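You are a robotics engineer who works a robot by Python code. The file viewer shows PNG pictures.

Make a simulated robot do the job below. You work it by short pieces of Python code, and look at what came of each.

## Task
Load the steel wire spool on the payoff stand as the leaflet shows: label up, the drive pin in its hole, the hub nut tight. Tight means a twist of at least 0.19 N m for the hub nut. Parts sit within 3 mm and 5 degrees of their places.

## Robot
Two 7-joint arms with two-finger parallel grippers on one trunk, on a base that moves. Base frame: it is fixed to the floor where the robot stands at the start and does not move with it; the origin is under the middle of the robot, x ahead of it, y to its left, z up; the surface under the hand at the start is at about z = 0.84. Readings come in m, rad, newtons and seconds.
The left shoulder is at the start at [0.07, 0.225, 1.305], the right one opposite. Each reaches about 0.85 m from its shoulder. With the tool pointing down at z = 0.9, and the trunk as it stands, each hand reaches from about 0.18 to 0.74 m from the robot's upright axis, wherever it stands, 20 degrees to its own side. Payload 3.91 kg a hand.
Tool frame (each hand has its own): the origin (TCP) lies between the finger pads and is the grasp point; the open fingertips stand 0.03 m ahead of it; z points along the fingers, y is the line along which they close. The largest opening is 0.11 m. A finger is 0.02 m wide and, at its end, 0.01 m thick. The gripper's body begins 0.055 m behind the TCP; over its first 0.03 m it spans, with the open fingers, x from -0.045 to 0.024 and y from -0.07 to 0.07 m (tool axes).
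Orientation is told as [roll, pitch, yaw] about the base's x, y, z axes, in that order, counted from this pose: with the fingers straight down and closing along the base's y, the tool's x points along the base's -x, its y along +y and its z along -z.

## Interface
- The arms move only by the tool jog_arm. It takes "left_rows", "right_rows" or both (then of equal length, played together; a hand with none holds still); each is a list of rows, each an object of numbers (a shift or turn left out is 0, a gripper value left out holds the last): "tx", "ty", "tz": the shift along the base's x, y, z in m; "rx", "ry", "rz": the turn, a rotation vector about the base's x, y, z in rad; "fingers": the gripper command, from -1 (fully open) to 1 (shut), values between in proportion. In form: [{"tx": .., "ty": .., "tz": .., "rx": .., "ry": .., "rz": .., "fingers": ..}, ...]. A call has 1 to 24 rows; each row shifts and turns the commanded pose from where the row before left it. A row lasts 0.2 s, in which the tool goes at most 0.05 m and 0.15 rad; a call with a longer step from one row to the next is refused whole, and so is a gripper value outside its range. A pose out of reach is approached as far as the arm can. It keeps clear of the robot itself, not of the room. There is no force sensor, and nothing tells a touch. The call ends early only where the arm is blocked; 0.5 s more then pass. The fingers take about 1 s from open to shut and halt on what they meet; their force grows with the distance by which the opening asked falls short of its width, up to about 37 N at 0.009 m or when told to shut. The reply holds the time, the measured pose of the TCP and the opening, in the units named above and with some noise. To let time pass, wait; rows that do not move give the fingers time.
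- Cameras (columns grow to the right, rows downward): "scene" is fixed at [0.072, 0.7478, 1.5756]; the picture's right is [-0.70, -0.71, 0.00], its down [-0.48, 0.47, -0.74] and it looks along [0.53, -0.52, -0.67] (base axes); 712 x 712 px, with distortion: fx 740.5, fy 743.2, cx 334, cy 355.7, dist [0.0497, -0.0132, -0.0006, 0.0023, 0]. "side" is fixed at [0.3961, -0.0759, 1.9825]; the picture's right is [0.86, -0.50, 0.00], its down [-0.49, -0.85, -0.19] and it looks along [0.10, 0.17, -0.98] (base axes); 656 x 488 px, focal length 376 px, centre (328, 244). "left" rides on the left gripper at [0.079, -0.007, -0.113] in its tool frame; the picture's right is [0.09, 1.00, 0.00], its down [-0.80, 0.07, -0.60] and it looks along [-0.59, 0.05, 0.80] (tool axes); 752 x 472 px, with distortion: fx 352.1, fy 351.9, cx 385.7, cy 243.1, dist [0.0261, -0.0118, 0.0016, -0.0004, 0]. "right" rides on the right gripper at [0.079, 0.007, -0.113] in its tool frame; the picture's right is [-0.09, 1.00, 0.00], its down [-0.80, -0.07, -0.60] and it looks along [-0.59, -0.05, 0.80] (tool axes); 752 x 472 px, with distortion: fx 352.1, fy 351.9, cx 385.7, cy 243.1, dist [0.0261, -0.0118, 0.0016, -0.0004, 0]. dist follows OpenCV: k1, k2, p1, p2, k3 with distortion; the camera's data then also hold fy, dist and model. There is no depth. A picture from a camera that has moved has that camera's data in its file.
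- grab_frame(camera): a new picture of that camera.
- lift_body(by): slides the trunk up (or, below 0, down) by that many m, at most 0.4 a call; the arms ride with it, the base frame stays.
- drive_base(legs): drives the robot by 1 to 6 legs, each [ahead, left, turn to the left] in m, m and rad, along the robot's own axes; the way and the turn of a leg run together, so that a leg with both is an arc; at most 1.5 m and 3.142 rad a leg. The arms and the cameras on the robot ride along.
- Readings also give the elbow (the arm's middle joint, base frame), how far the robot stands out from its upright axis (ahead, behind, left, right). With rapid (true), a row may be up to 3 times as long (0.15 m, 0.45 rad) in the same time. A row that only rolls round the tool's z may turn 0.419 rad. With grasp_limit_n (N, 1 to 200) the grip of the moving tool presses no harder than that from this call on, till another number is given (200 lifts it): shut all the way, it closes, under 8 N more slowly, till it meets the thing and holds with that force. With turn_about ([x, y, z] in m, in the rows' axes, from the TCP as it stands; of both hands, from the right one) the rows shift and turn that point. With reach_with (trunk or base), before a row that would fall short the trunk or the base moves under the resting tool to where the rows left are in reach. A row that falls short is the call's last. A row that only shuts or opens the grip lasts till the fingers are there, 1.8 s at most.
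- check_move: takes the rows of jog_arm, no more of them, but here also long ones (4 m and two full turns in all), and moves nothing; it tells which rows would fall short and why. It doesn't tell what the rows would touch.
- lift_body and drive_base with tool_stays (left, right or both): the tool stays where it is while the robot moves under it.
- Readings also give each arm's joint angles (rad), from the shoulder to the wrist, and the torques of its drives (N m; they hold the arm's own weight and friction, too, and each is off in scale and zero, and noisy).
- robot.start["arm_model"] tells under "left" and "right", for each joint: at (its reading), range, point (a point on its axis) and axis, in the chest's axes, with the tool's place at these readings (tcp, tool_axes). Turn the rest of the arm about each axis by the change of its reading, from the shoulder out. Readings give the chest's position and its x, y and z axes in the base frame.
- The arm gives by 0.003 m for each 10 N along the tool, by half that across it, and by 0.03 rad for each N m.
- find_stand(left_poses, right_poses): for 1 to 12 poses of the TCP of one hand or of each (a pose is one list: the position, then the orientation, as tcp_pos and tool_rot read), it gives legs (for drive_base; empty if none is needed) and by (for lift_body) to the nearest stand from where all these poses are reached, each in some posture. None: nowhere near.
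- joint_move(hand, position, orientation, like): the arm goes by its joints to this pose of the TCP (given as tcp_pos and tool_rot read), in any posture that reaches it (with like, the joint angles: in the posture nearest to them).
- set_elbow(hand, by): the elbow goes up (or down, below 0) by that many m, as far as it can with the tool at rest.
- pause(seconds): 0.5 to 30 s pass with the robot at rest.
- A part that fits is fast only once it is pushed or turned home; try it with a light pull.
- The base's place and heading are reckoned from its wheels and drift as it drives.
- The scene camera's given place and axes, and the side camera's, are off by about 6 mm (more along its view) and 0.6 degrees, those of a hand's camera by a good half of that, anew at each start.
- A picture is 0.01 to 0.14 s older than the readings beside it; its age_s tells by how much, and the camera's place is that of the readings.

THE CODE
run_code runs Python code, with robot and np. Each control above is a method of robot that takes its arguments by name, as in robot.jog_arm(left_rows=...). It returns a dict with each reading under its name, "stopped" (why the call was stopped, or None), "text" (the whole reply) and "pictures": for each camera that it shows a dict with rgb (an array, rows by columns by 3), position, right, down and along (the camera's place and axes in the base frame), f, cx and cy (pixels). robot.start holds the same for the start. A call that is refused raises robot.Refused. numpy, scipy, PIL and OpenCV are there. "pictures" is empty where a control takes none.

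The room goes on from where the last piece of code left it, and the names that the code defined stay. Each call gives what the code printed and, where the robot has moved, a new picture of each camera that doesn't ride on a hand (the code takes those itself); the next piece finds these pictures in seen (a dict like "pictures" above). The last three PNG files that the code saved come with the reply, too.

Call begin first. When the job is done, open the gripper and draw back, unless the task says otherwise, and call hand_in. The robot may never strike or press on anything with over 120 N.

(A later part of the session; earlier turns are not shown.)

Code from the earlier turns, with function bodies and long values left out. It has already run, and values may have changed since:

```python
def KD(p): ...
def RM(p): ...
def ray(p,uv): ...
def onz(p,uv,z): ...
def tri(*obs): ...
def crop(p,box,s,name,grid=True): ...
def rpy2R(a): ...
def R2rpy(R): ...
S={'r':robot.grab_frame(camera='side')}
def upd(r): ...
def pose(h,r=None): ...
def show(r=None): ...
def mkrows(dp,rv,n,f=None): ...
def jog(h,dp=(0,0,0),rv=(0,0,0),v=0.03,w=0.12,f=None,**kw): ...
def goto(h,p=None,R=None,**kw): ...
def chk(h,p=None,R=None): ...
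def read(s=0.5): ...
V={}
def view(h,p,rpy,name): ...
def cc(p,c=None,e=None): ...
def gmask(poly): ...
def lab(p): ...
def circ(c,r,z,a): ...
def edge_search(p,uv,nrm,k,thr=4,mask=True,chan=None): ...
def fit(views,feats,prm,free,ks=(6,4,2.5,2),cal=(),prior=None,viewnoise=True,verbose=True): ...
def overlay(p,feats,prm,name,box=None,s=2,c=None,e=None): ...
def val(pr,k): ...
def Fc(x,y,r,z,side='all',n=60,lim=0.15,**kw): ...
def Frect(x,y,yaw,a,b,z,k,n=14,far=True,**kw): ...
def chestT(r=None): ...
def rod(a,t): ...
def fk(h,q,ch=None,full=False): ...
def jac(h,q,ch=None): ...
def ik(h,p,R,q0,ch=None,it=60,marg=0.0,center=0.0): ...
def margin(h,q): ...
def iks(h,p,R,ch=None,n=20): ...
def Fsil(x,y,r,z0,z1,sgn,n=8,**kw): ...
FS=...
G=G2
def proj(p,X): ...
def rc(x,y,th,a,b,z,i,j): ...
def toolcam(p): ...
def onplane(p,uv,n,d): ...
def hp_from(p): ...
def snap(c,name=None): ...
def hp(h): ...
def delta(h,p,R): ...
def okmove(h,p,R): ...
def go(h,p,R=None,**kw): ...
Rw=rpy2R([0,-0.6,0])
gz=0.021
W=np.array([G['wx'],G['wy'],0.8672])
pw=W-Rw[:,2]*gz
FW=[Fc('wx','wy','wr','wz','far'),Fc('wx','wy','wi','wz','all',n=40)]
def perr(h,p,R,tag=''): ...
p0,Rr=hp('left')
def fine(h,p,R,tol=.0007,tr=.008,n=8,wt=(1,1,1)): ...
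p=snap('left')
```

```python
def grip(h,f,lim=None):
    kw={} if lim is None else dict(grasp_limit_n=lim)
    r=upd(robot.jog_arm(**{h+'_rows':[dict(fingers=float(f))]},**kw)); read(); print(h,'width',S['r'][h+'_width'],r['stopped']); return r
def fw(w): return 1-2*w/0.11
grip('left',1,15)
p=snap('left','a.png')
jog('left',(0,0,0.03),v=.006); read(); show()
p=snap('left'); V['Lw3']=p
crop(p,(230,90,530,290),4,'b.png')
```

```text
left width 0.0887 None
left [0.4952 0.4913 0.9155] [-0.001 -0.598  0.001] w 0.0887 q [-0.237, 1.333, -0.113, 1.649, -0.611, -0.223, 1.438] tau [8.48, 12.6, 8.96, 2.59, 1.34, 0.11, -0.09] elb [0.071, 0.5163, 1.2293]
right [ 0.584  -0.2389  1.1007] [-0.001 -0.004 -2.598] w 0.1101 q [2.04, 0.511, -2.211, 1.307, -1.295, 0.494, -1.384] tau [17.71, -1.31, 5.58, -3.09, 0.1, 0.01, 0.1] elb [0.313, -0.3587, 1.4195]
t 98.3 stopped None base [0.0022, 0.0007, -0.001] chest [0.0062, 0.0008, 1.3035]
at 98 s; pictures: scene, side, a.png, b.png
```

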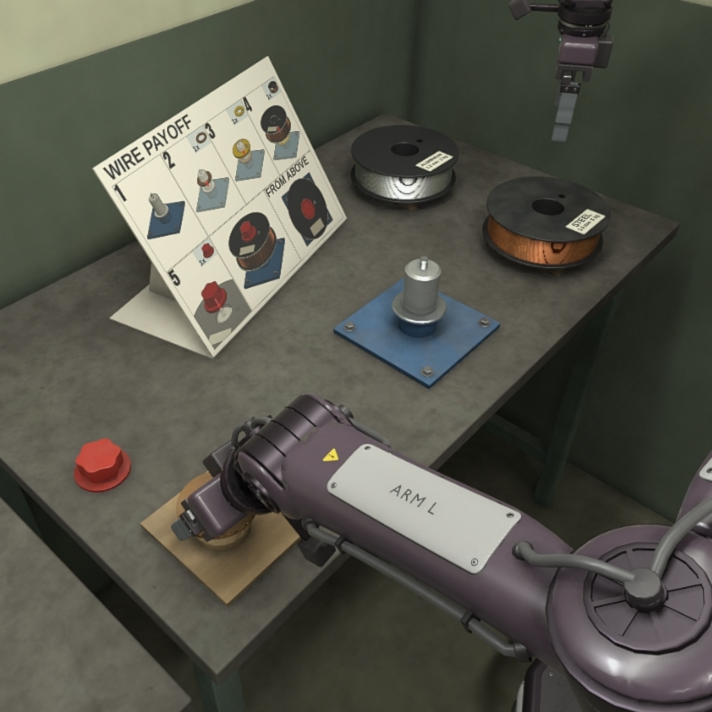

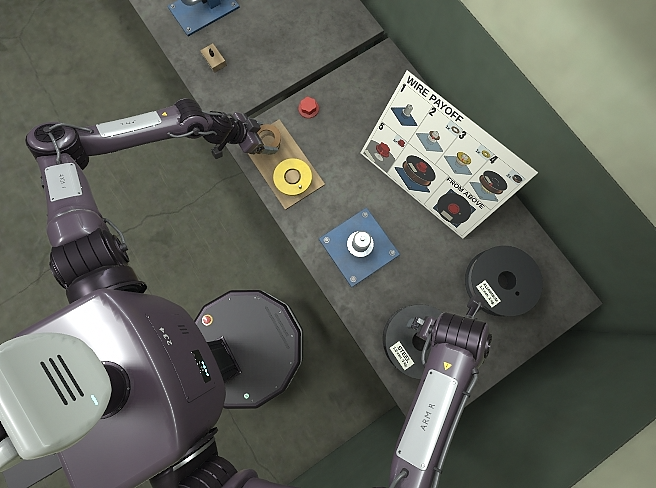

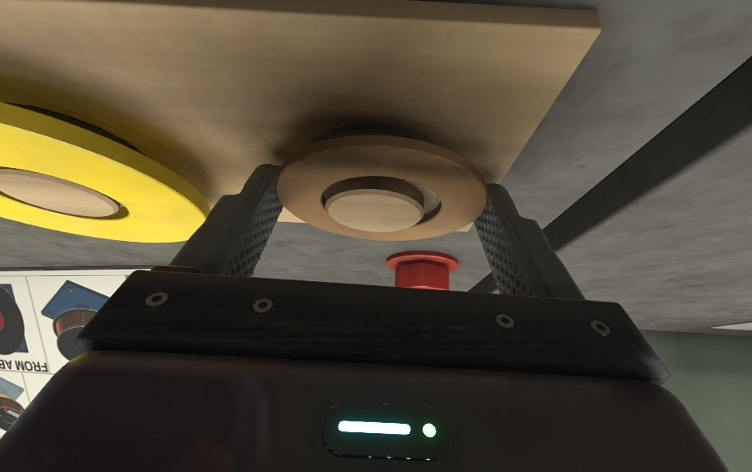

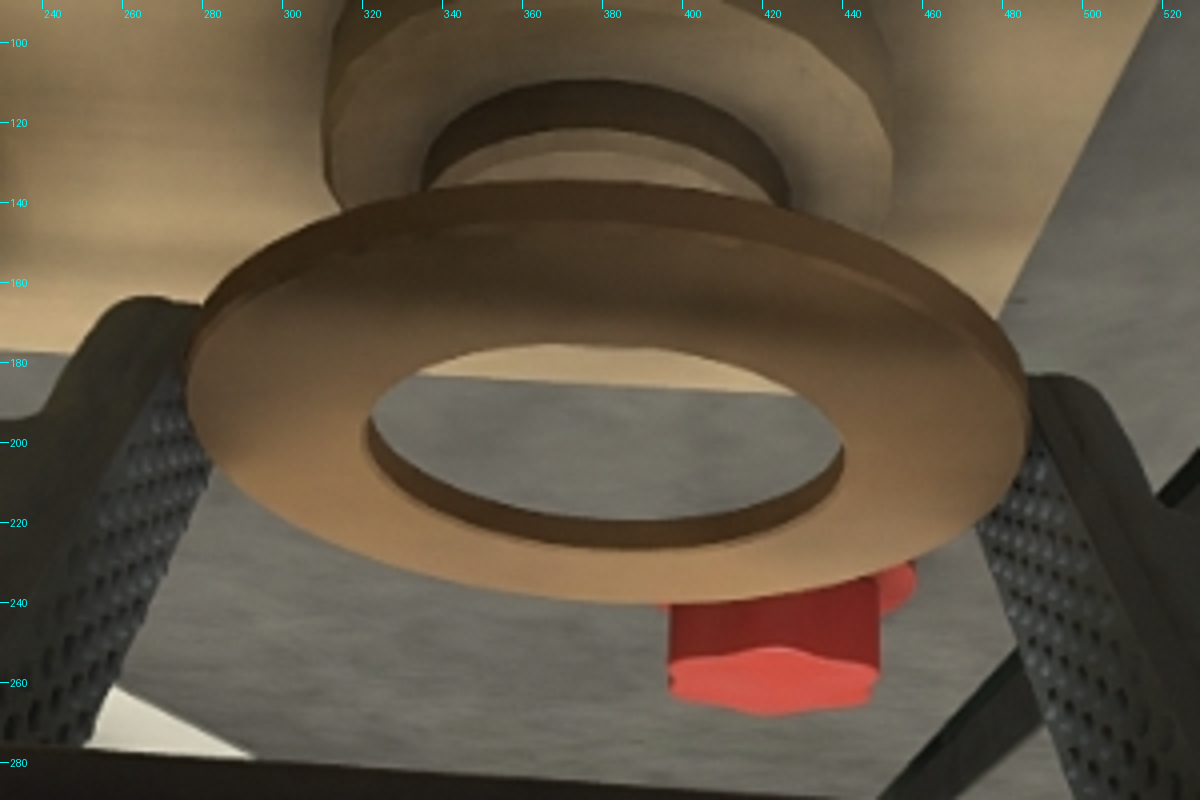

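```python
def Ft(pre,r,dz,side='all',n=60,lim=0.1,**kw):
    # circle on a tilted part: params pre+x,y,z,a,b
    def X(pr,a):
        Rm=rod(np.array([1.,0,0]),pr[pre+'a'])@rod(np.array([0,1.,0]),pr[pre+'b'])
        return circ((0,0),val(pr,r),val(pr,dz),a)@Rm.T+np.array([pr[pre+'x'],pr[pre+'y'],pr[pre+'z']])
    def t(pr,cp):
        a=np.linspace(0,2*np.pi,n,endpoint=False); d=cp-X(pr,a); d/=np.linalg.norm(d,axis=1)[:,None]; f=d[:,0]*np.cos(a)+d[:,1]*np.sin(a)
        return a if side=='all' else a[f<-lim] if side=='far' else a[f>lim]
    return dict(t=t,X=X,**kw)
FWt=[Ft('W',.045,0,'far'),Ft('W',.045,lambda p:-p['wt'],'near'),Ft('W',.045,0,'near'),Ft('W','wi',0,'all'),Ft('W','wi',lambda p:-p['wt'],'far',lim=.6)]
p=V['Lw3']; p['mask']=np.zeros((472,752),bool); c=p['tcp']+p['R'][:,2]*gz+[0,0,.0015]
H=dict(Wx=c[0],Wy=c[1],Wz=c[2],Wa=0,Wb=0,wt=.003,wi=.026)
H,_,_,_=fit({'a':p},FWt,H,list(H),ks=(3,2,1.5),viewnoise=False)
overlay(p,FWt,H,'a.png',(230,90,530,290),4)
wt_=p['R'].T@(np.array([H['Wx'],H['Wy'],H['Wz']])-p['tcp']); print(wt_)
Rw2=rpy2R([0,-0.6,-0.4])
jog('left',(0,0,0.11),v=.03)
tgt=np.array([G['sx'],G['sy'],1.0])
go('left',tgt+[0,0,.025]-Rw2@wt_,Rw2,v=.025); 
go('left',tgt-Rw2@wt_+[0,0,-.015],Rw2,v=.01);read(); fine('left',tgt-Rw2@wt_+[0,0,-.015],Rw2); show()
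p=snap('left'); V['Lw4']=p
overlay(p,FS,G,'b.png')
```

```text
Wx=0.5083(0.3) Wy=0.4923(0.1) Wz=0.8985(0.2) Wa=-0.0006(2.2) Wb=0.0026(2.3) wt=0.0042(0.1) wi=0.0261(0.1)
med abs px 0.2319206568220126 n 145
[-0.0015  0.0001  0.0207]
fine left 8 [ 0.06 -0.17  1.23] [-1.4 -3.6 -2.4]
left [0.5735 0.0613 1.0022] [ 0.    -0.604 -0.4  ] w 0.0002 q [0.892, 0.55, -0.953, 1.696, -1.159, -0.794, 1.766] tau [9.67, 3.27, 3.84, 1.07, -1.06, -0.31, -0.12] elb [0.282, 0.3686, 1.1505]
right [ 0.5831 -0.2415  1.099 ] [-0.002 -0.004 -2.598] w 0.1101 q [2.04, 0.511, -2.211, 1.309, -1.293, 0.492, -1.382] tau [17.56, -1.55, 5.54, -3.24, 0.11, 0.06, 0.05] elb [0.3138, -0.3584, 1.4204]
t 115.1 stopped None base [0.0022, 0.0007, -0.001] chest [0.0043, -0.0011, 1.3074]
at 115 s; pictures: scene, side, a.png, b.png
```

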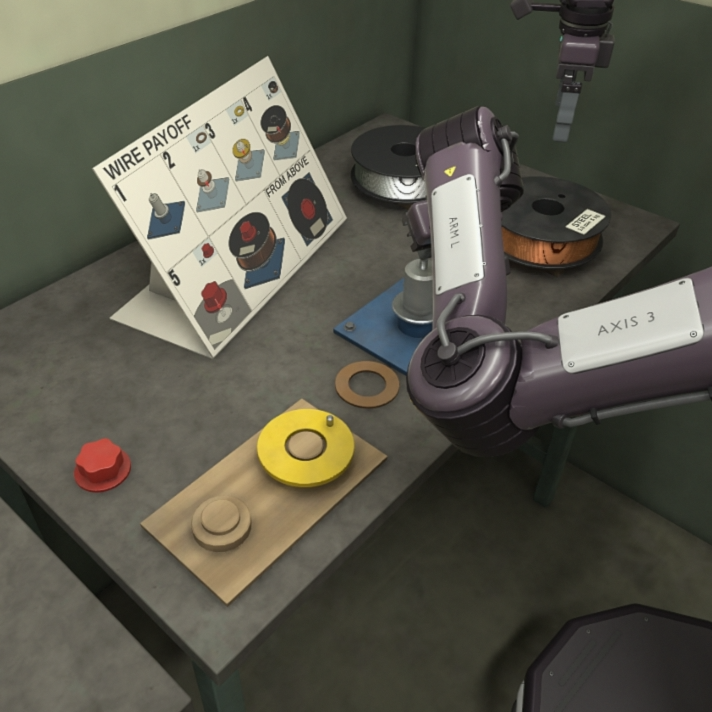

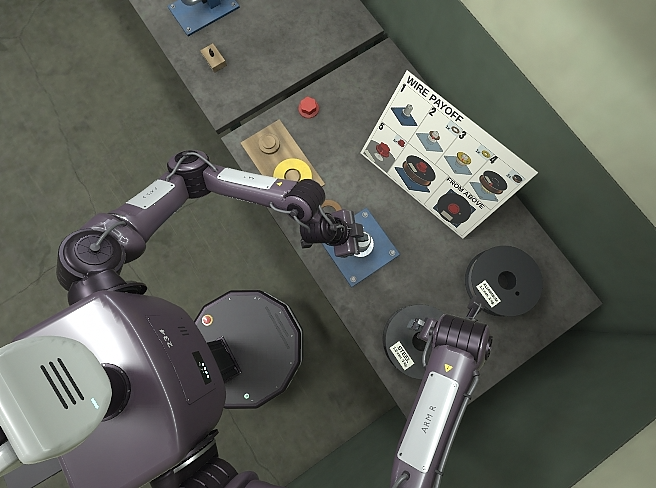

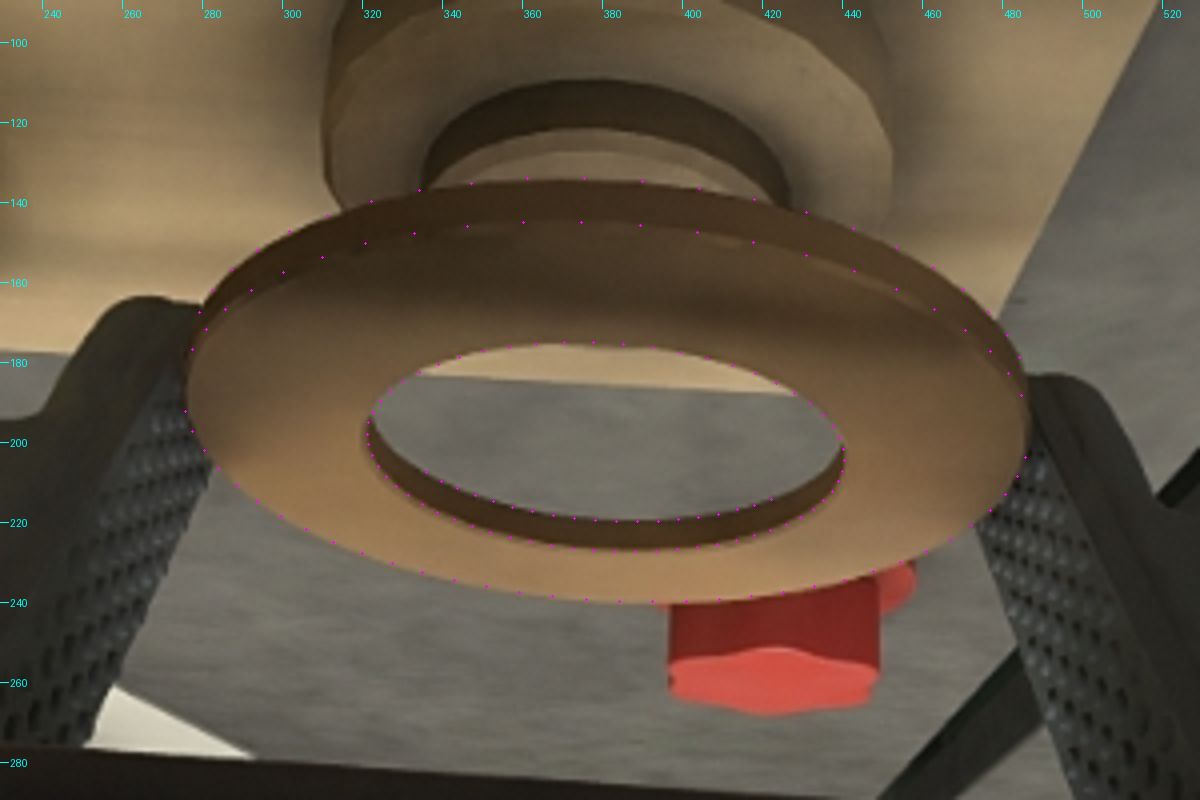

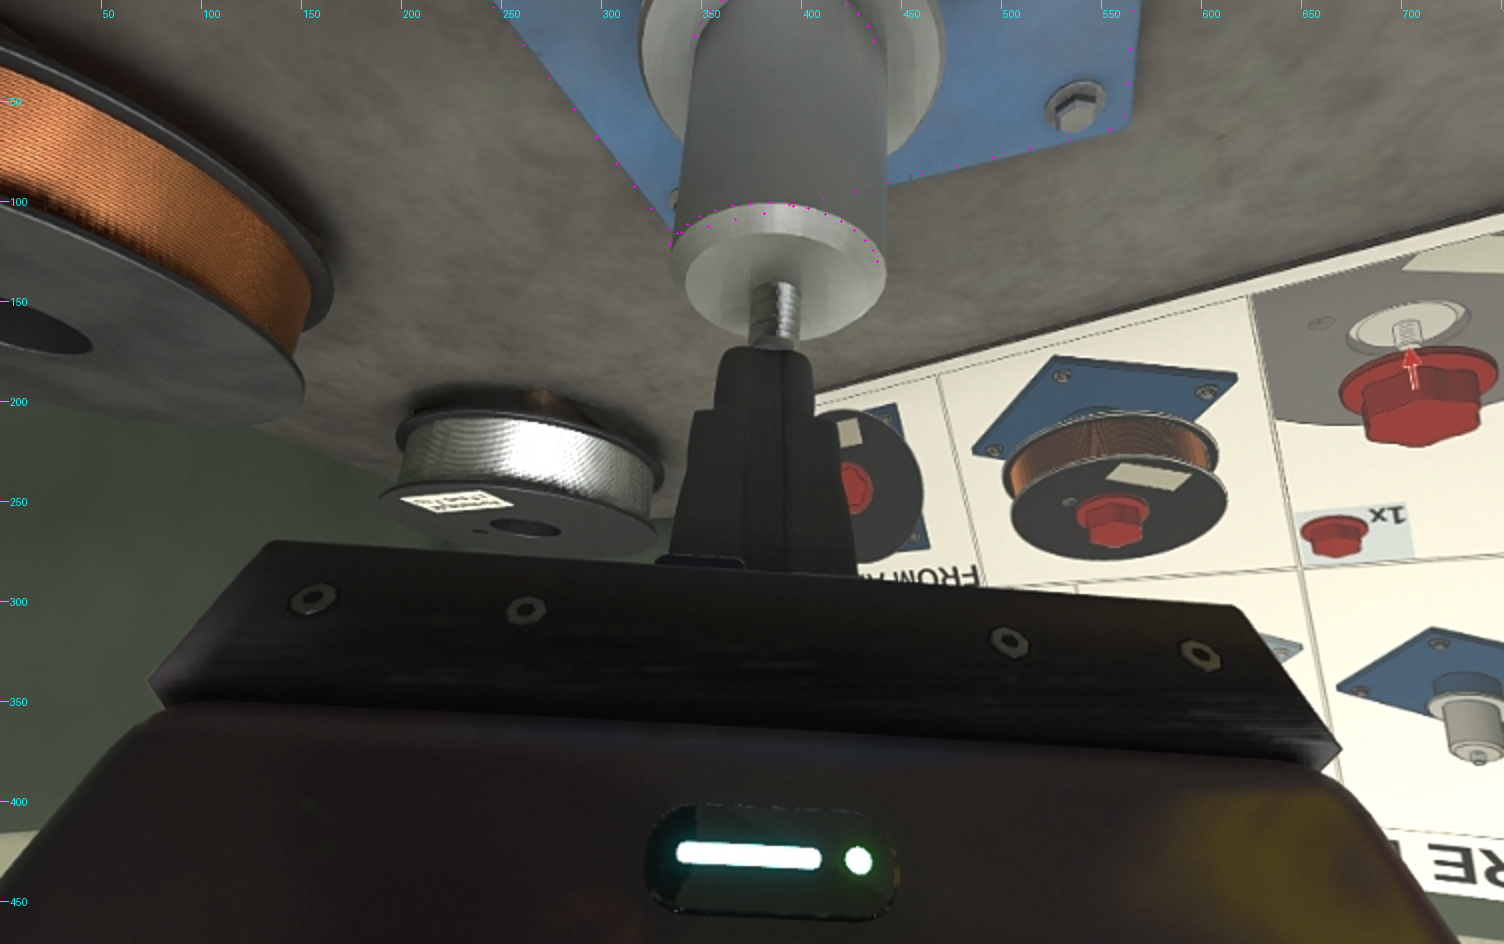

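```python
jog('left',(0,0,0.05),v=.015); show()
grip('left',-1)
sc=cc(snap('scene')); w0=onz(sc,(367,383),.8445); print(w0)
Rv=rpy2R([0,-0.25,-0.2])
go('left',[w0[0]-.02,w0[1],1.02],Rv); read(); show()
p=snap('left','a.png'); V['Lw5']=p
```

```text
left [0.5729 0.0641 1.0431] [ 0.003 -0.587 -0.403] w 0.0002 q [1.009, 0.539, -0.944, 1.721, -1.347, -0.742, 1.936] tau [16.47, 0.83, 8.21, 3.47, 1.14, -0.06, -0.13] elb [0.301, 0.3632, 1.1718]
right [ 0.5834 -0.2412  1.0997] [-0.002 -0.004 -2.598] w 0.1101 q [2.044, 0.515, -2.21, 1.312, -1.297, 0.492, -1.381] tau [17.4, -1.22, 5.42, -2.98, 0.09, 0.01, 0.08] elb [0.3179, -0.3564, 1.4159]
t 117.1 stopped None base [0.0022, 0.0007, -0.001] chest [0.0067, -0.0009, 1.3049]
left width 0.1099 None
[0.5558 0.1978 0.8445]
left [0.536  0.1997 1.02  ] [ 0.003 -0.248 -0.198] w 0.1099 q [1.389, 0.826, -1.408, 1.719, -1.417, -0.278, 2.218] tau [16.15, 0.26, 8.79, 0.58, 0.41, -0.13, -0.09] elb [0.2851, 0.4348, 1.2707]
right [ 0.5824 -0.2407  1.0996] [-0.002 -0.004 -2.598] w 0.1101 q [2.042, 0.515, -2.21, 1.312, -1.295, 0.49, -1.381] tau [17.81, -1.44, 5.35, -3.51, 0.11, -0.02, 0.05] elb [0.3129, -0.3585, 1.4175]
t 121.0 stopped None base [0.0022, 0.0007, -0.001] chest [0.0065, -0.0001, 1.3059]
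at 121 s; pictures: scene, side, a.png
```

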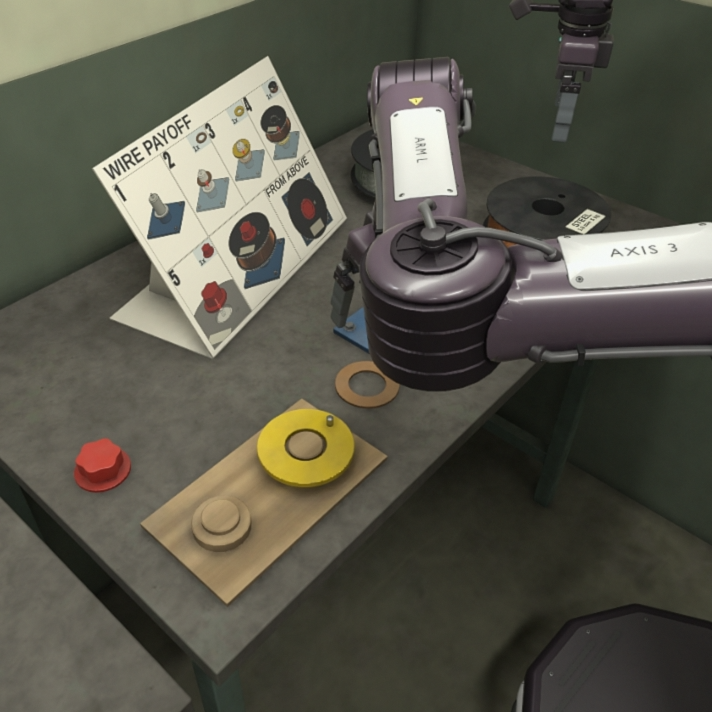

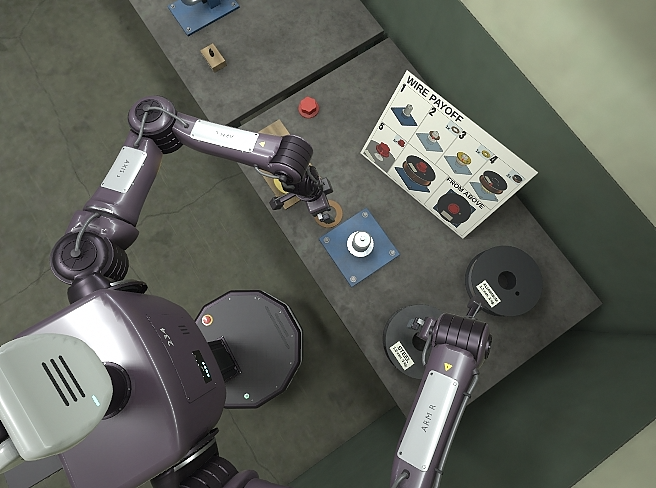

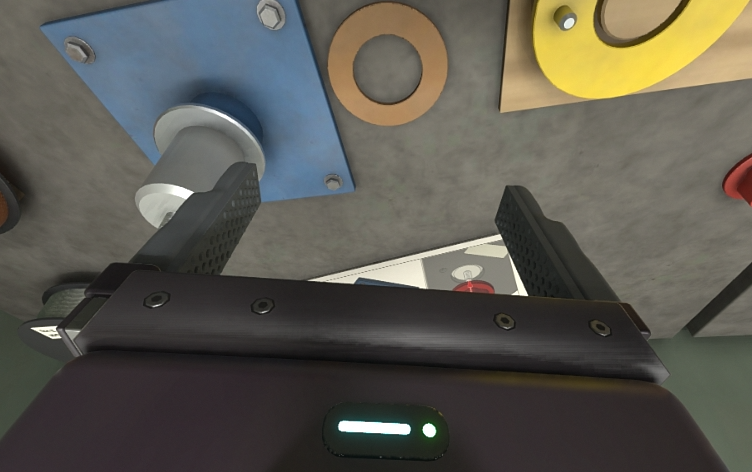

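```python
def fine(h,p,R,tol=.0007,tr=.008,n=8,wt=(1,1,1),cap=.004):
    tot=np.zeros(3)
    for i in range(n+1):
        dp,rv=delta(h,p,R)
        if (np.linalg.norm(dp*wt)<tol and np.linalg.norm(rv)<tr) or i==n: break
        g=1 if np.linalg.norm(dp)>.004 else .5; gr=1 if np.linalg.norm(rv)>.02 else .45
        if g<1:
            tot+=dp*g
            if np.linalg.norm(tot)>cap: print('fine: not following, stop'); break
        jog(h,dp*g,rv*gr,v=.01); read()
    print('fine',h,i,np.round(-dp*1000,2),np.round(-rv*1000,1))
Rv=rpy2R([0,0,-np.pi/2])
go('left',[w0[0],w0[1],0.97],Rv); read(); show()
V['Lw6']=snap('left')
H=dict(Wx=w0[0],Wy=w0[1],Wz=.8445,Wa=0,Wb=0,wt=.004,wi=.0261)
FWt2=[Ft('W',.045,0,'all'),Ft('W','wi',0,'all')]
H,_,_,_=fit({'a':V['Lw5'],'b':V['Lw6']},FWt2,H,['Wx','Wy','Wz','Wa','Wb'],ks=(5,3,1.5),viewnoise=True)
overlay(V['Lw6'],FWt2+FS[:4],H|{k:G[k] for k in('sx','sy','sth','sa','sz')},'a.png')
```

```text
left [0.5546 0.1946 0.9703] [ 0.    -0.004 -1.571] w 0.1099 q [1.635, 0.562, -1.918, 1.37, -1.269, 0.113, 0.813] tau [19.31, -0.31, 8.08, -1.19, 0.03, -0.03, -0.06] elb [0.3349, 0.3681, 1.3171]
right [ 0.5848 -0.2416  1.0985] [-0.002 -0.004 -2.598] w 0.1101 q [2.037, 0.517, -2.21, 1.316, -1.292, 0.485, -1.377] tau [17.38, -2.23, 5.72, -3.38, 0.1, 0.05, 0.05] elb [0.3134, -0.3603, 1.4202]
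t 124.2 stopped None base [0.0022, 0.0007, -0.001] chest [0.0061, -0.0001, 1.3079]
Wx=0.5575(0.3) Wy=0.1973(0.3) Wz=0.8440(0.5) Wa=-0.0027(8.5) Wb=0.0115(7.4)
med abs px 0.30308912309309644 n 237
at 124 s; pictures: scene, side, a.png
```

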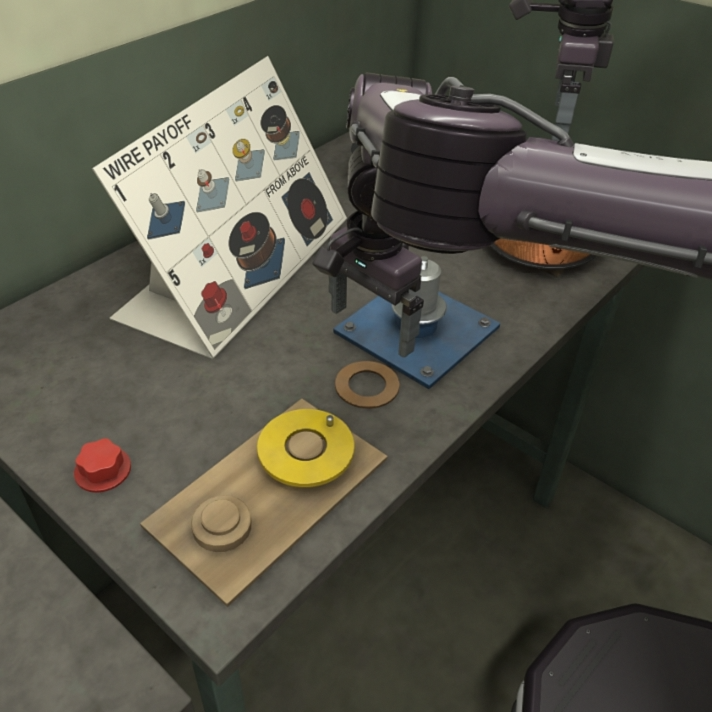

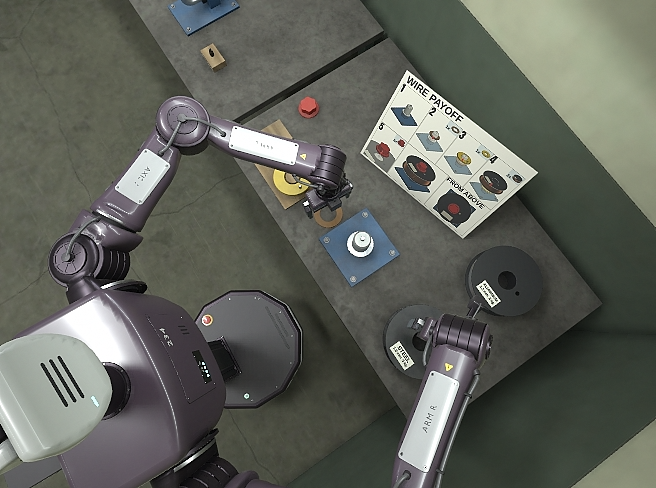

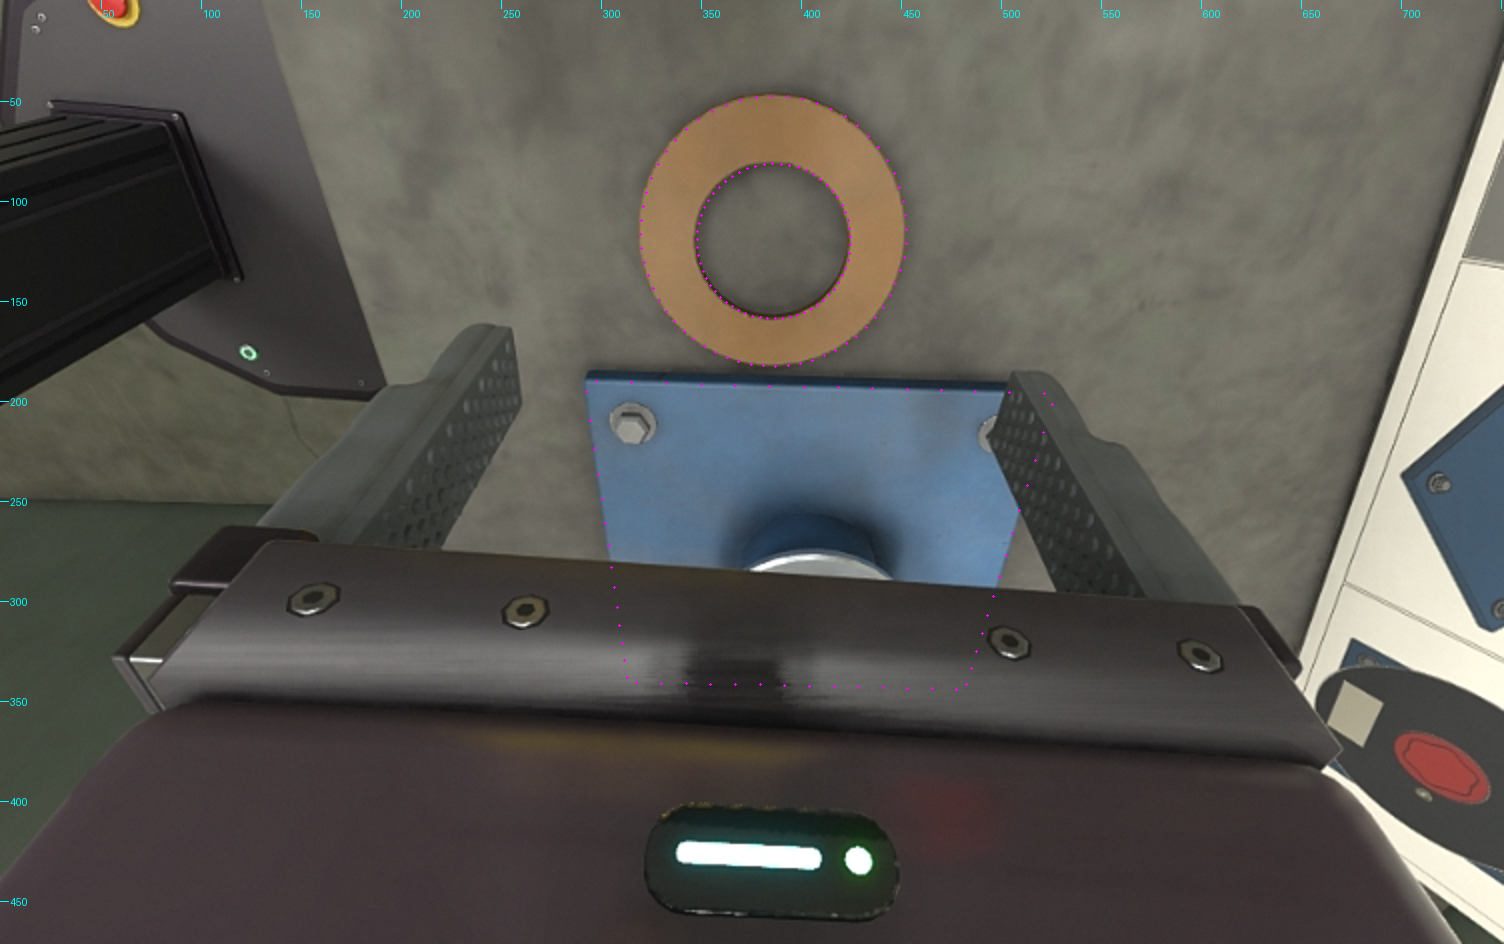

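```python
w1=np.array([H['Wx'],H['Wy'],0.8705])
print(okmove('left',[G['sx'],G['sy'],1.03],Rv),okmove('left',[G['sx'],G['sy'],.92],Rv))
go('left',w1+[0,0,.012],Rv,v=.015); read(); fine('left',w1+[0,0,.012],Rv)
print(S['r']['left_joint torques'])
for k in range(6):
    jog('left',(0,0,-.002)); read(); pp,RR=hp('left'); print(pp,R2rpy(RR),S['r']['left_joint torques'])
p=snap('left'); crop(p,(200,90,560,290),4,'a.png')
```

```text
True True
fine left 0 [-0.55 -0.04  0.12] [-4.  -0.5 -2.4]
[19.78, 0.52, 6.88, -0.75, 0.01, 0.02, -0.11]
[0.5572 0.1979 0.8792] [ 0.0008 -0.0024 -1.5731] [19.95, 0.07, 7.22, -0.74, 0.04, 0.03, -0.1]
[0.5589 0.1969 0.8758] [-0.0012 -0.0023 -1.5726] [19.9, 0.23, 7.17, -0.64, 0.05, 0.0, -0.07]
[0.5573 0.1965 0.8744] [ 0.0006 -0.003  -1.5725] [19.69, -0.08, 6.91, -0.85, 0.04, -0.02, -0.1]
[0.5577 0.1965 0.8714] [-0.0012 -0.0031 -1.5723] [19.62, 0.05, 7.13, -1.07, 0.02, 0.03, -0.09]
[0.5564 0.1967 0.8705] [ 0.0002 -0.0019 -1.5737] [19.56, 0.36, 7.34, -1.16, 0.04, 0.06, -0.13]
[0.5561 0.1968 0.8704] [ 0.0004 -0.0014 -1.5734] [17.85, 0.76, 5.98, -0.59, 0.0, -0.05, -0.01]
at 132 s; pictures: scene, side, a.png
```

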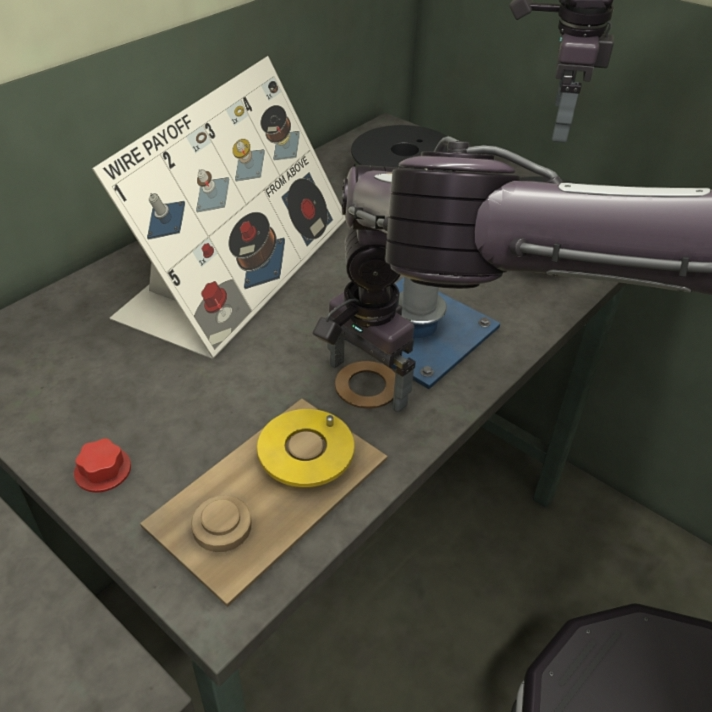

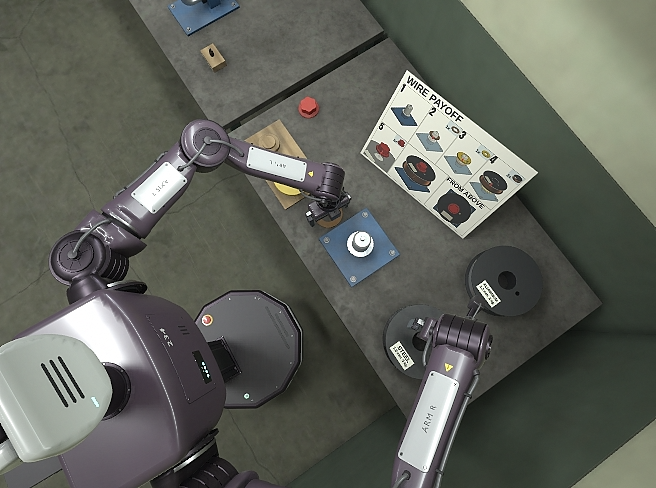

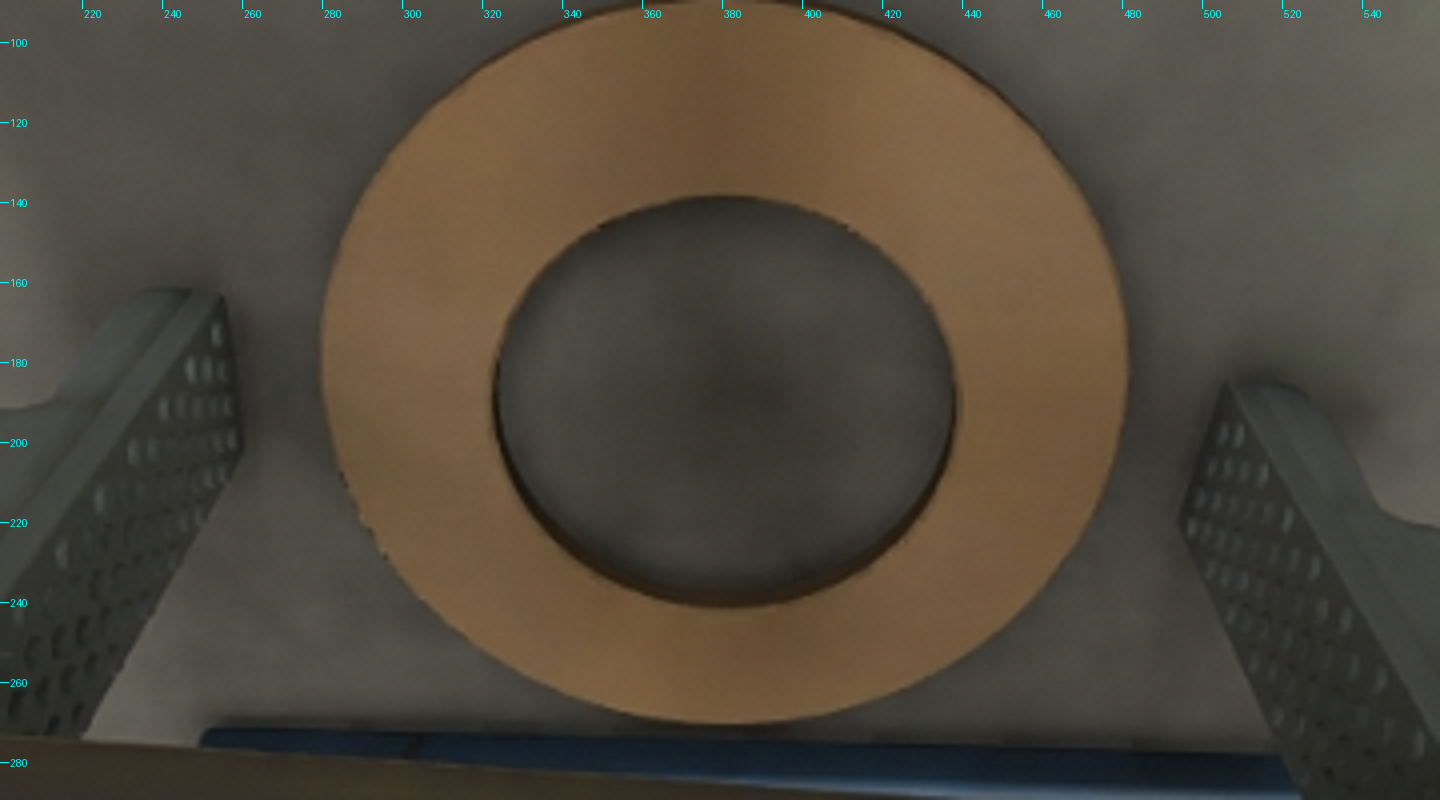

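```python
def washer_in_hand(H0=None,verbose=False):
    p=snap('left'); p['mask']=np.zeros((472,752),bool)
    c=p['tcp']+p['R']@S['wt']
    H=dict(Wx=c[0],Wy=c[1],Wz=c[2],Wa=0,Wb=0,wt=.004,wi=.0261)
    F=[Ft('W',.045,0,'far'),Ft('W',.045,-.004,'near'),Ft('W','wi',0,'near'),Ft('W','wi',0,'far')]
    H,_,_,_=fit({'a':p},F,H,['Wx','Wy','Wz','Wa','Wb'],ks=(4,2,1.5),viewnoise=False,verbose=verbose)
    c=np.array([H['Wx'],H['Wy'],H['Wz']]); S['wt']=p['R'].T@(c-p['tcp'])
    print('t',S['r']['t'],'w',S['r']['left_width'],'in tool',np.round(S['wt']*1000,2),'tilt',round(H['Wa'],3),round(H['Wb'],3),'world',c)
    S['H']=H;S['F']=F; return p,c
jog('left',(0,0,.001)); read()
grip('left',1,20)
S['wt']=np.array([0,0,.0262])
washer_in_hand()
jog('left',(0,0,.007),v=.004); read()
for k in range(5):
    p,c=washer_in_hand(); read(3)
overlay(p,S['F'],S['H'],'a.png',(200,70,560,290),4)
```

```text
left width 0.0893 None
t 135.0 w 0.0893 in tool [-0.04  0.1  27.35] tilt 0.007 0.0 world [0.5585 0.1966 0.8422]
t 136.3 w 0.0893 in tool [ 0.94  0.05 26.73] tilt -0.009 0.001 world [0.5568 0.1989 0.8492]
t 139.3 w 0.0893 in tool [ 0.96  0.05 26.7 ] tilt -0.009 0.001 world [0.5568 0.1989 0.8492]
t 142.3 w 0.0893 in tool [ 0.94  0.05 26.72] tilt -0.009 0.001 world [0.5568 0.1989 0.8491]
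t 145.3 w 0.0893 in tool [ 0.94  0.05 26.73] tilt -0.009 0.001 world [0.5568 0.1989 0.8491]
t 148.3 w 0.0893 in tool [ 0.94  0.05 26.72] tilt -0.009 0.001 world [0.5568 0.1989 0.8491]
at 151 s; pictures: scene, side, a.png
```

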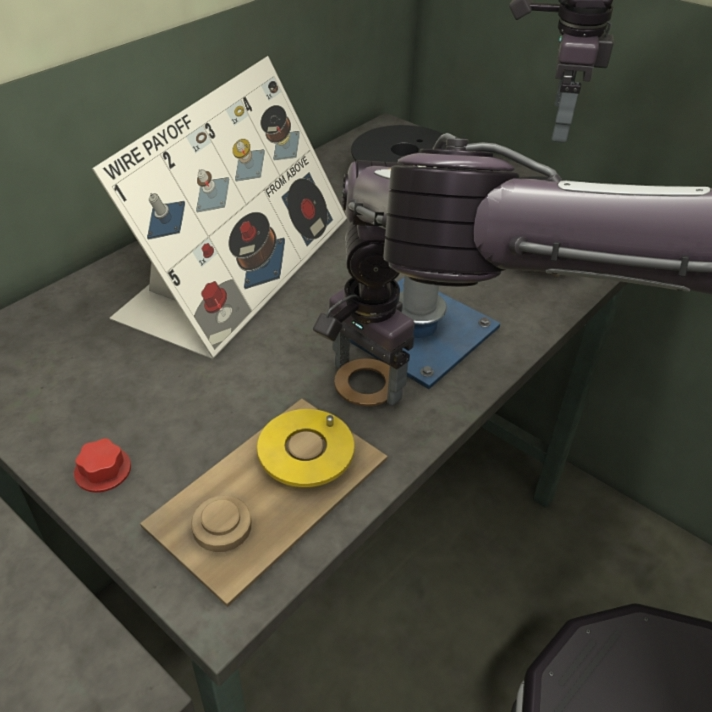

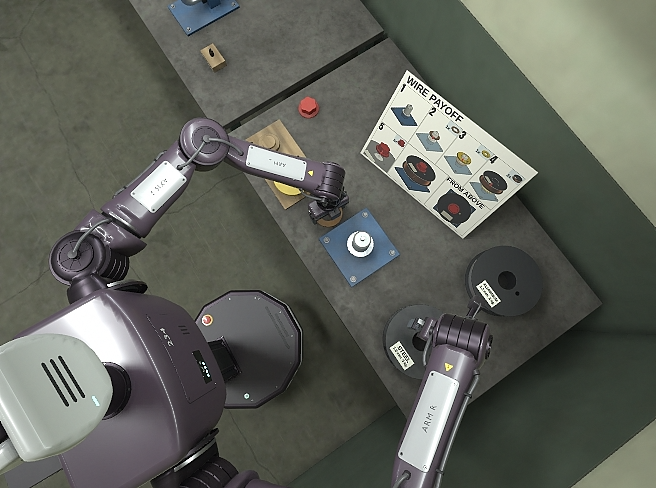

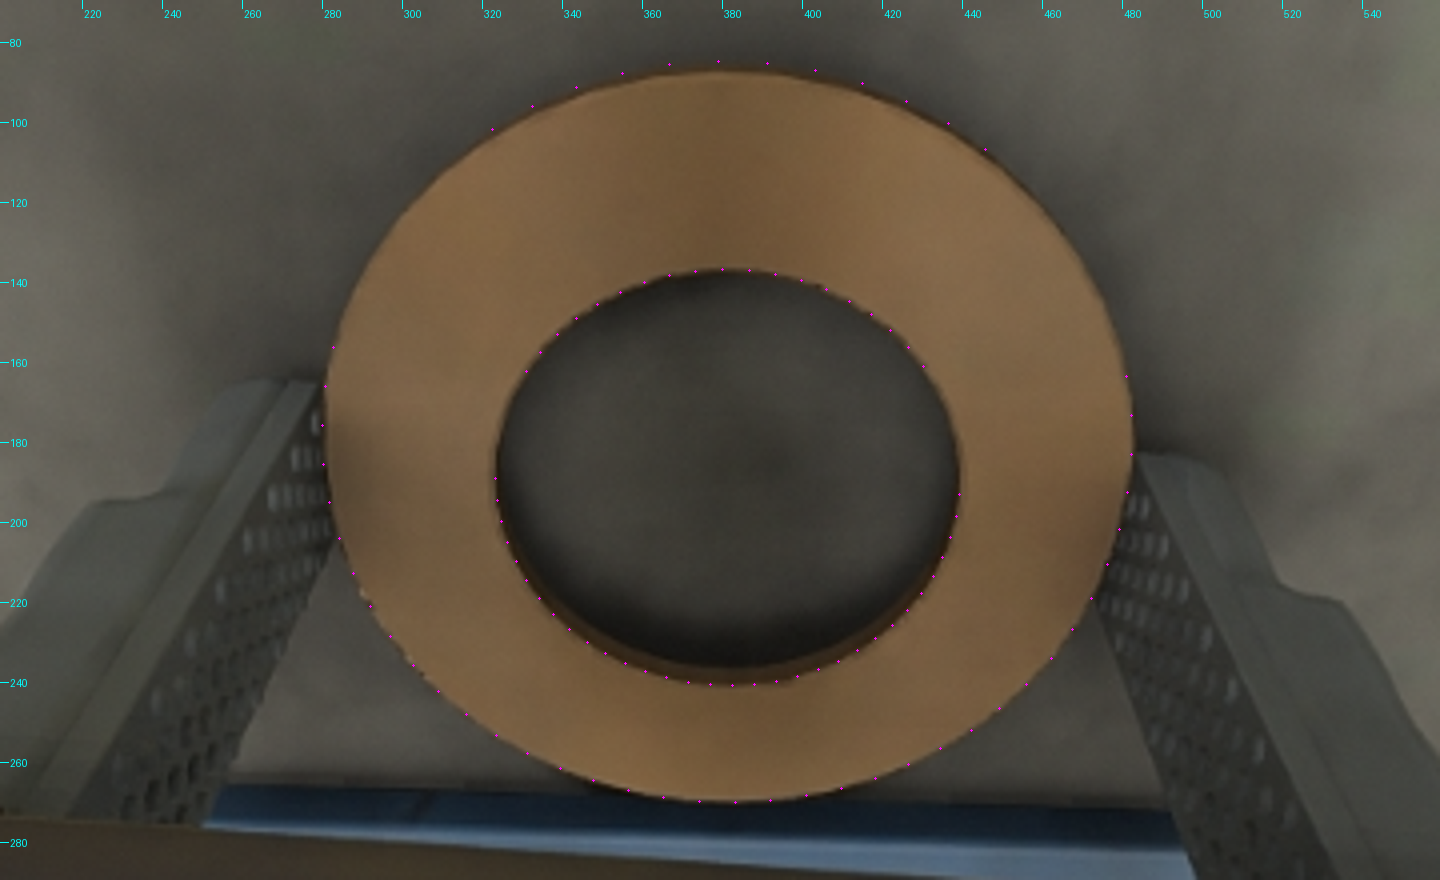

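```python
for k in range(7):
    jog('left',(0,0,.02),v=.007); read(); w_old=S['wt'].copy(); p,c=washer_in_hand()
    if np.linalg.norm(S['wt']-w_old)>.0012 or S['r']['left_width']<.08: print('moved'); break
show()
```

```text
t 152.7 w 0.0893 in tool [ 0.94  0.03 26.7 ] tilt -0.008 0.001 world [0.5566 0.1982 0.871 ]
t 154.2 w 0.0893 in tool [ 0.91  0.01 26.9 ] tilt -0.013 -0.002 world [0.557  0.1966 0.8914]
t 155.8 w 0.0893 in tool [ 1.   -0.03 26.55] tilt -0.007 -0.002 world [0.5581 0.1969 0.9114]
t 157.2 w 0.0893 in tool [ 0.83 -0.14 27.02] tilt -0.016 -0.007 world [0.5572 0.1974 0.929 ]
t 158.7 w 0.0893 in tool [ 0.8  -0.18 27.18] tilt -0.019 -0.012 world [0.5582 0.1972 0.9486]
t 160.1 w 0.0893 in tool [ 0.78 -0.07 27.33] tilt -0.023 -0.01 world [0.5566 0.1972 0.969 ]
t 161.6 w 0.0893 in tool [ 0.79  0.05 27.02] tilt -0.011 0.0 world [0.5581 0.1981 0.9904]
left [0.5578 0.1972 1.017 ] [-0.002  0.002 -1.571] w 0.0893 q [1.813, 0.546, -2.016, 1.417, -1.286, 0.248, 0.86] tau [19.33, -0.63, 7.92, -1.78, 0.02, -0.02, -0.11] elb [0.3297, 0.3644, 1.3561]
right [ 0.5848 -0.2415  1.0985] [-0.002 -0.004 -2.598] w 0.1101 q [2.056, 0.513, -2.208, 1.311, -1.309, 0.499, -1.386] tau [17.41, -1.29, 5.6, -2.94, 0.11, 0.01, 0.09] elb [0.3126, -0.3578, 1.4138]
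t 161.6 stopped None base [0.0022, 0.0007, -0.001] chest [0.0062, 0.0002, 1.2984]
at 162 s; pictures: scene, side
```

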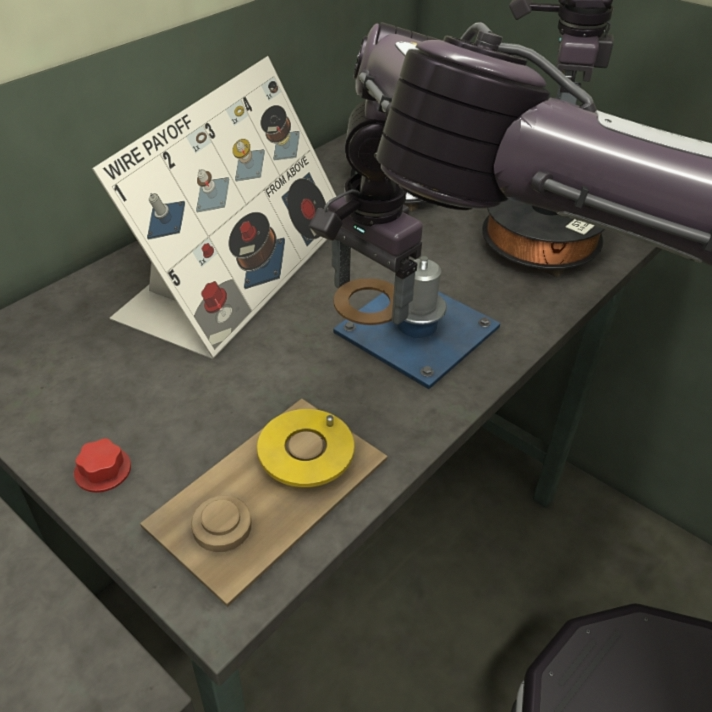

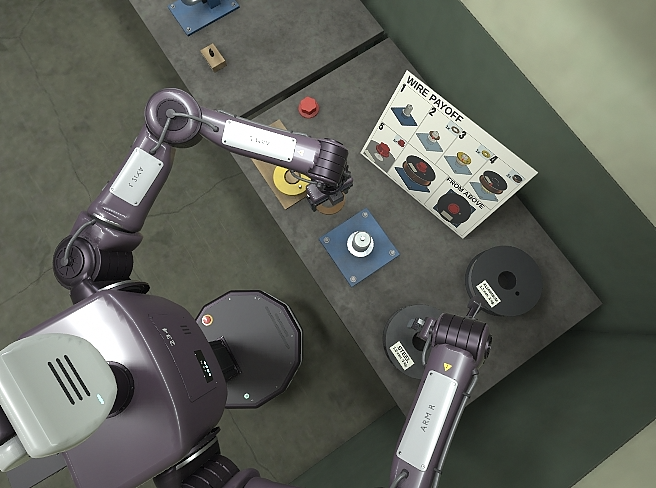

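```python
S['wt']=np.array([.0009,0,.0268]); wt0=S['wt'].copy()
AX=np.array([G['sx'],G['sy'],0])
tg=AX+[0,0,.99]-Rv@wt0
assert okmove('left',tg,Rv)
dp,rv=delta('left',tg,Rv)
for k in range(4):
    jog('left',dp/4,rv/4,v=.008); read(); p,c=washer_in_hand()
    assert S['r']['left_width']>.08
fine('left',AX+[0,0,.975]-Rv@wt0,Rv,wt=(1,1,.3))
p,c=washer_in_hand(); show()
G.update(tr=.021,tz=.956)
FT=[Fc('sx','sy','ar','az','near',n=40),Fc('sx','sy','tr','tz','all',n=40)]
overlay(p,S['F']+FT,S['H']|{k:G[k] for k in('sx','sy','ar','az','tr','tz')},'a.png',(240,60,520,290),5)
```

```text
t 164.2 w 0.0893 in tool [ 0.46  0.18 27.13] tilt -0.003 0.002 world [0.5655 0.1627 0.9893]
t 166.2 w 0.0893 in tool [ 0.77  0.14 26.87] tilt -0.006 0.002 world [0.5695 0.1287 0.9911]
t 168.2 w 0.0893 in tool [ 0.85  0.   26.49] tilt 0.005 -0.002 world [0.5766 0.093  0.991 ]
t 170.7 w 0.0893 in tool [ 0.86 -0.02 26.77] tilt -0.004 -0.003 world [0.5855 0.0579 0.9913]
fine left 8 [0.59 0.04 0.2 ] [-4.   1.6 -2.2]
t 179.2 w 0.0893 in tool [ 0.8   0.1  27.07] tilt -0.019 0.003 world [0.5859 0.0578 0.9749]
left [0.5837 0.0569 1.0012] [-0.002 -0.004 -1.574] w 0.0893 q [1.73, 0.12, -2.023, 1.087, -1.246, 0.337, 0.984] tau [21.05, 0.41, 6.67, -2.92, 0.06, 0.03, -0.12] elb [0.3683, 0.2456, 1.3443]
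right [ 0.5846 -0.2423  1.0986] [-0.002 -0.004 -2.598] w 0.1101 q [2.047, 0.515, -2.208, 1.316, -1.3, 0.492, -1.381] tau [17.65, -1.58, 5.59, -3.32, 0.12, 0.06, 0.07] elb [0.3107, -0.3593, 1.4139]
t 179.2 stopped None base [0.0022, 0.0007, -0.001] chest [0.0071, -0.0014, 1.3035]
at 179 s; pictures: scene, side, a.png
```

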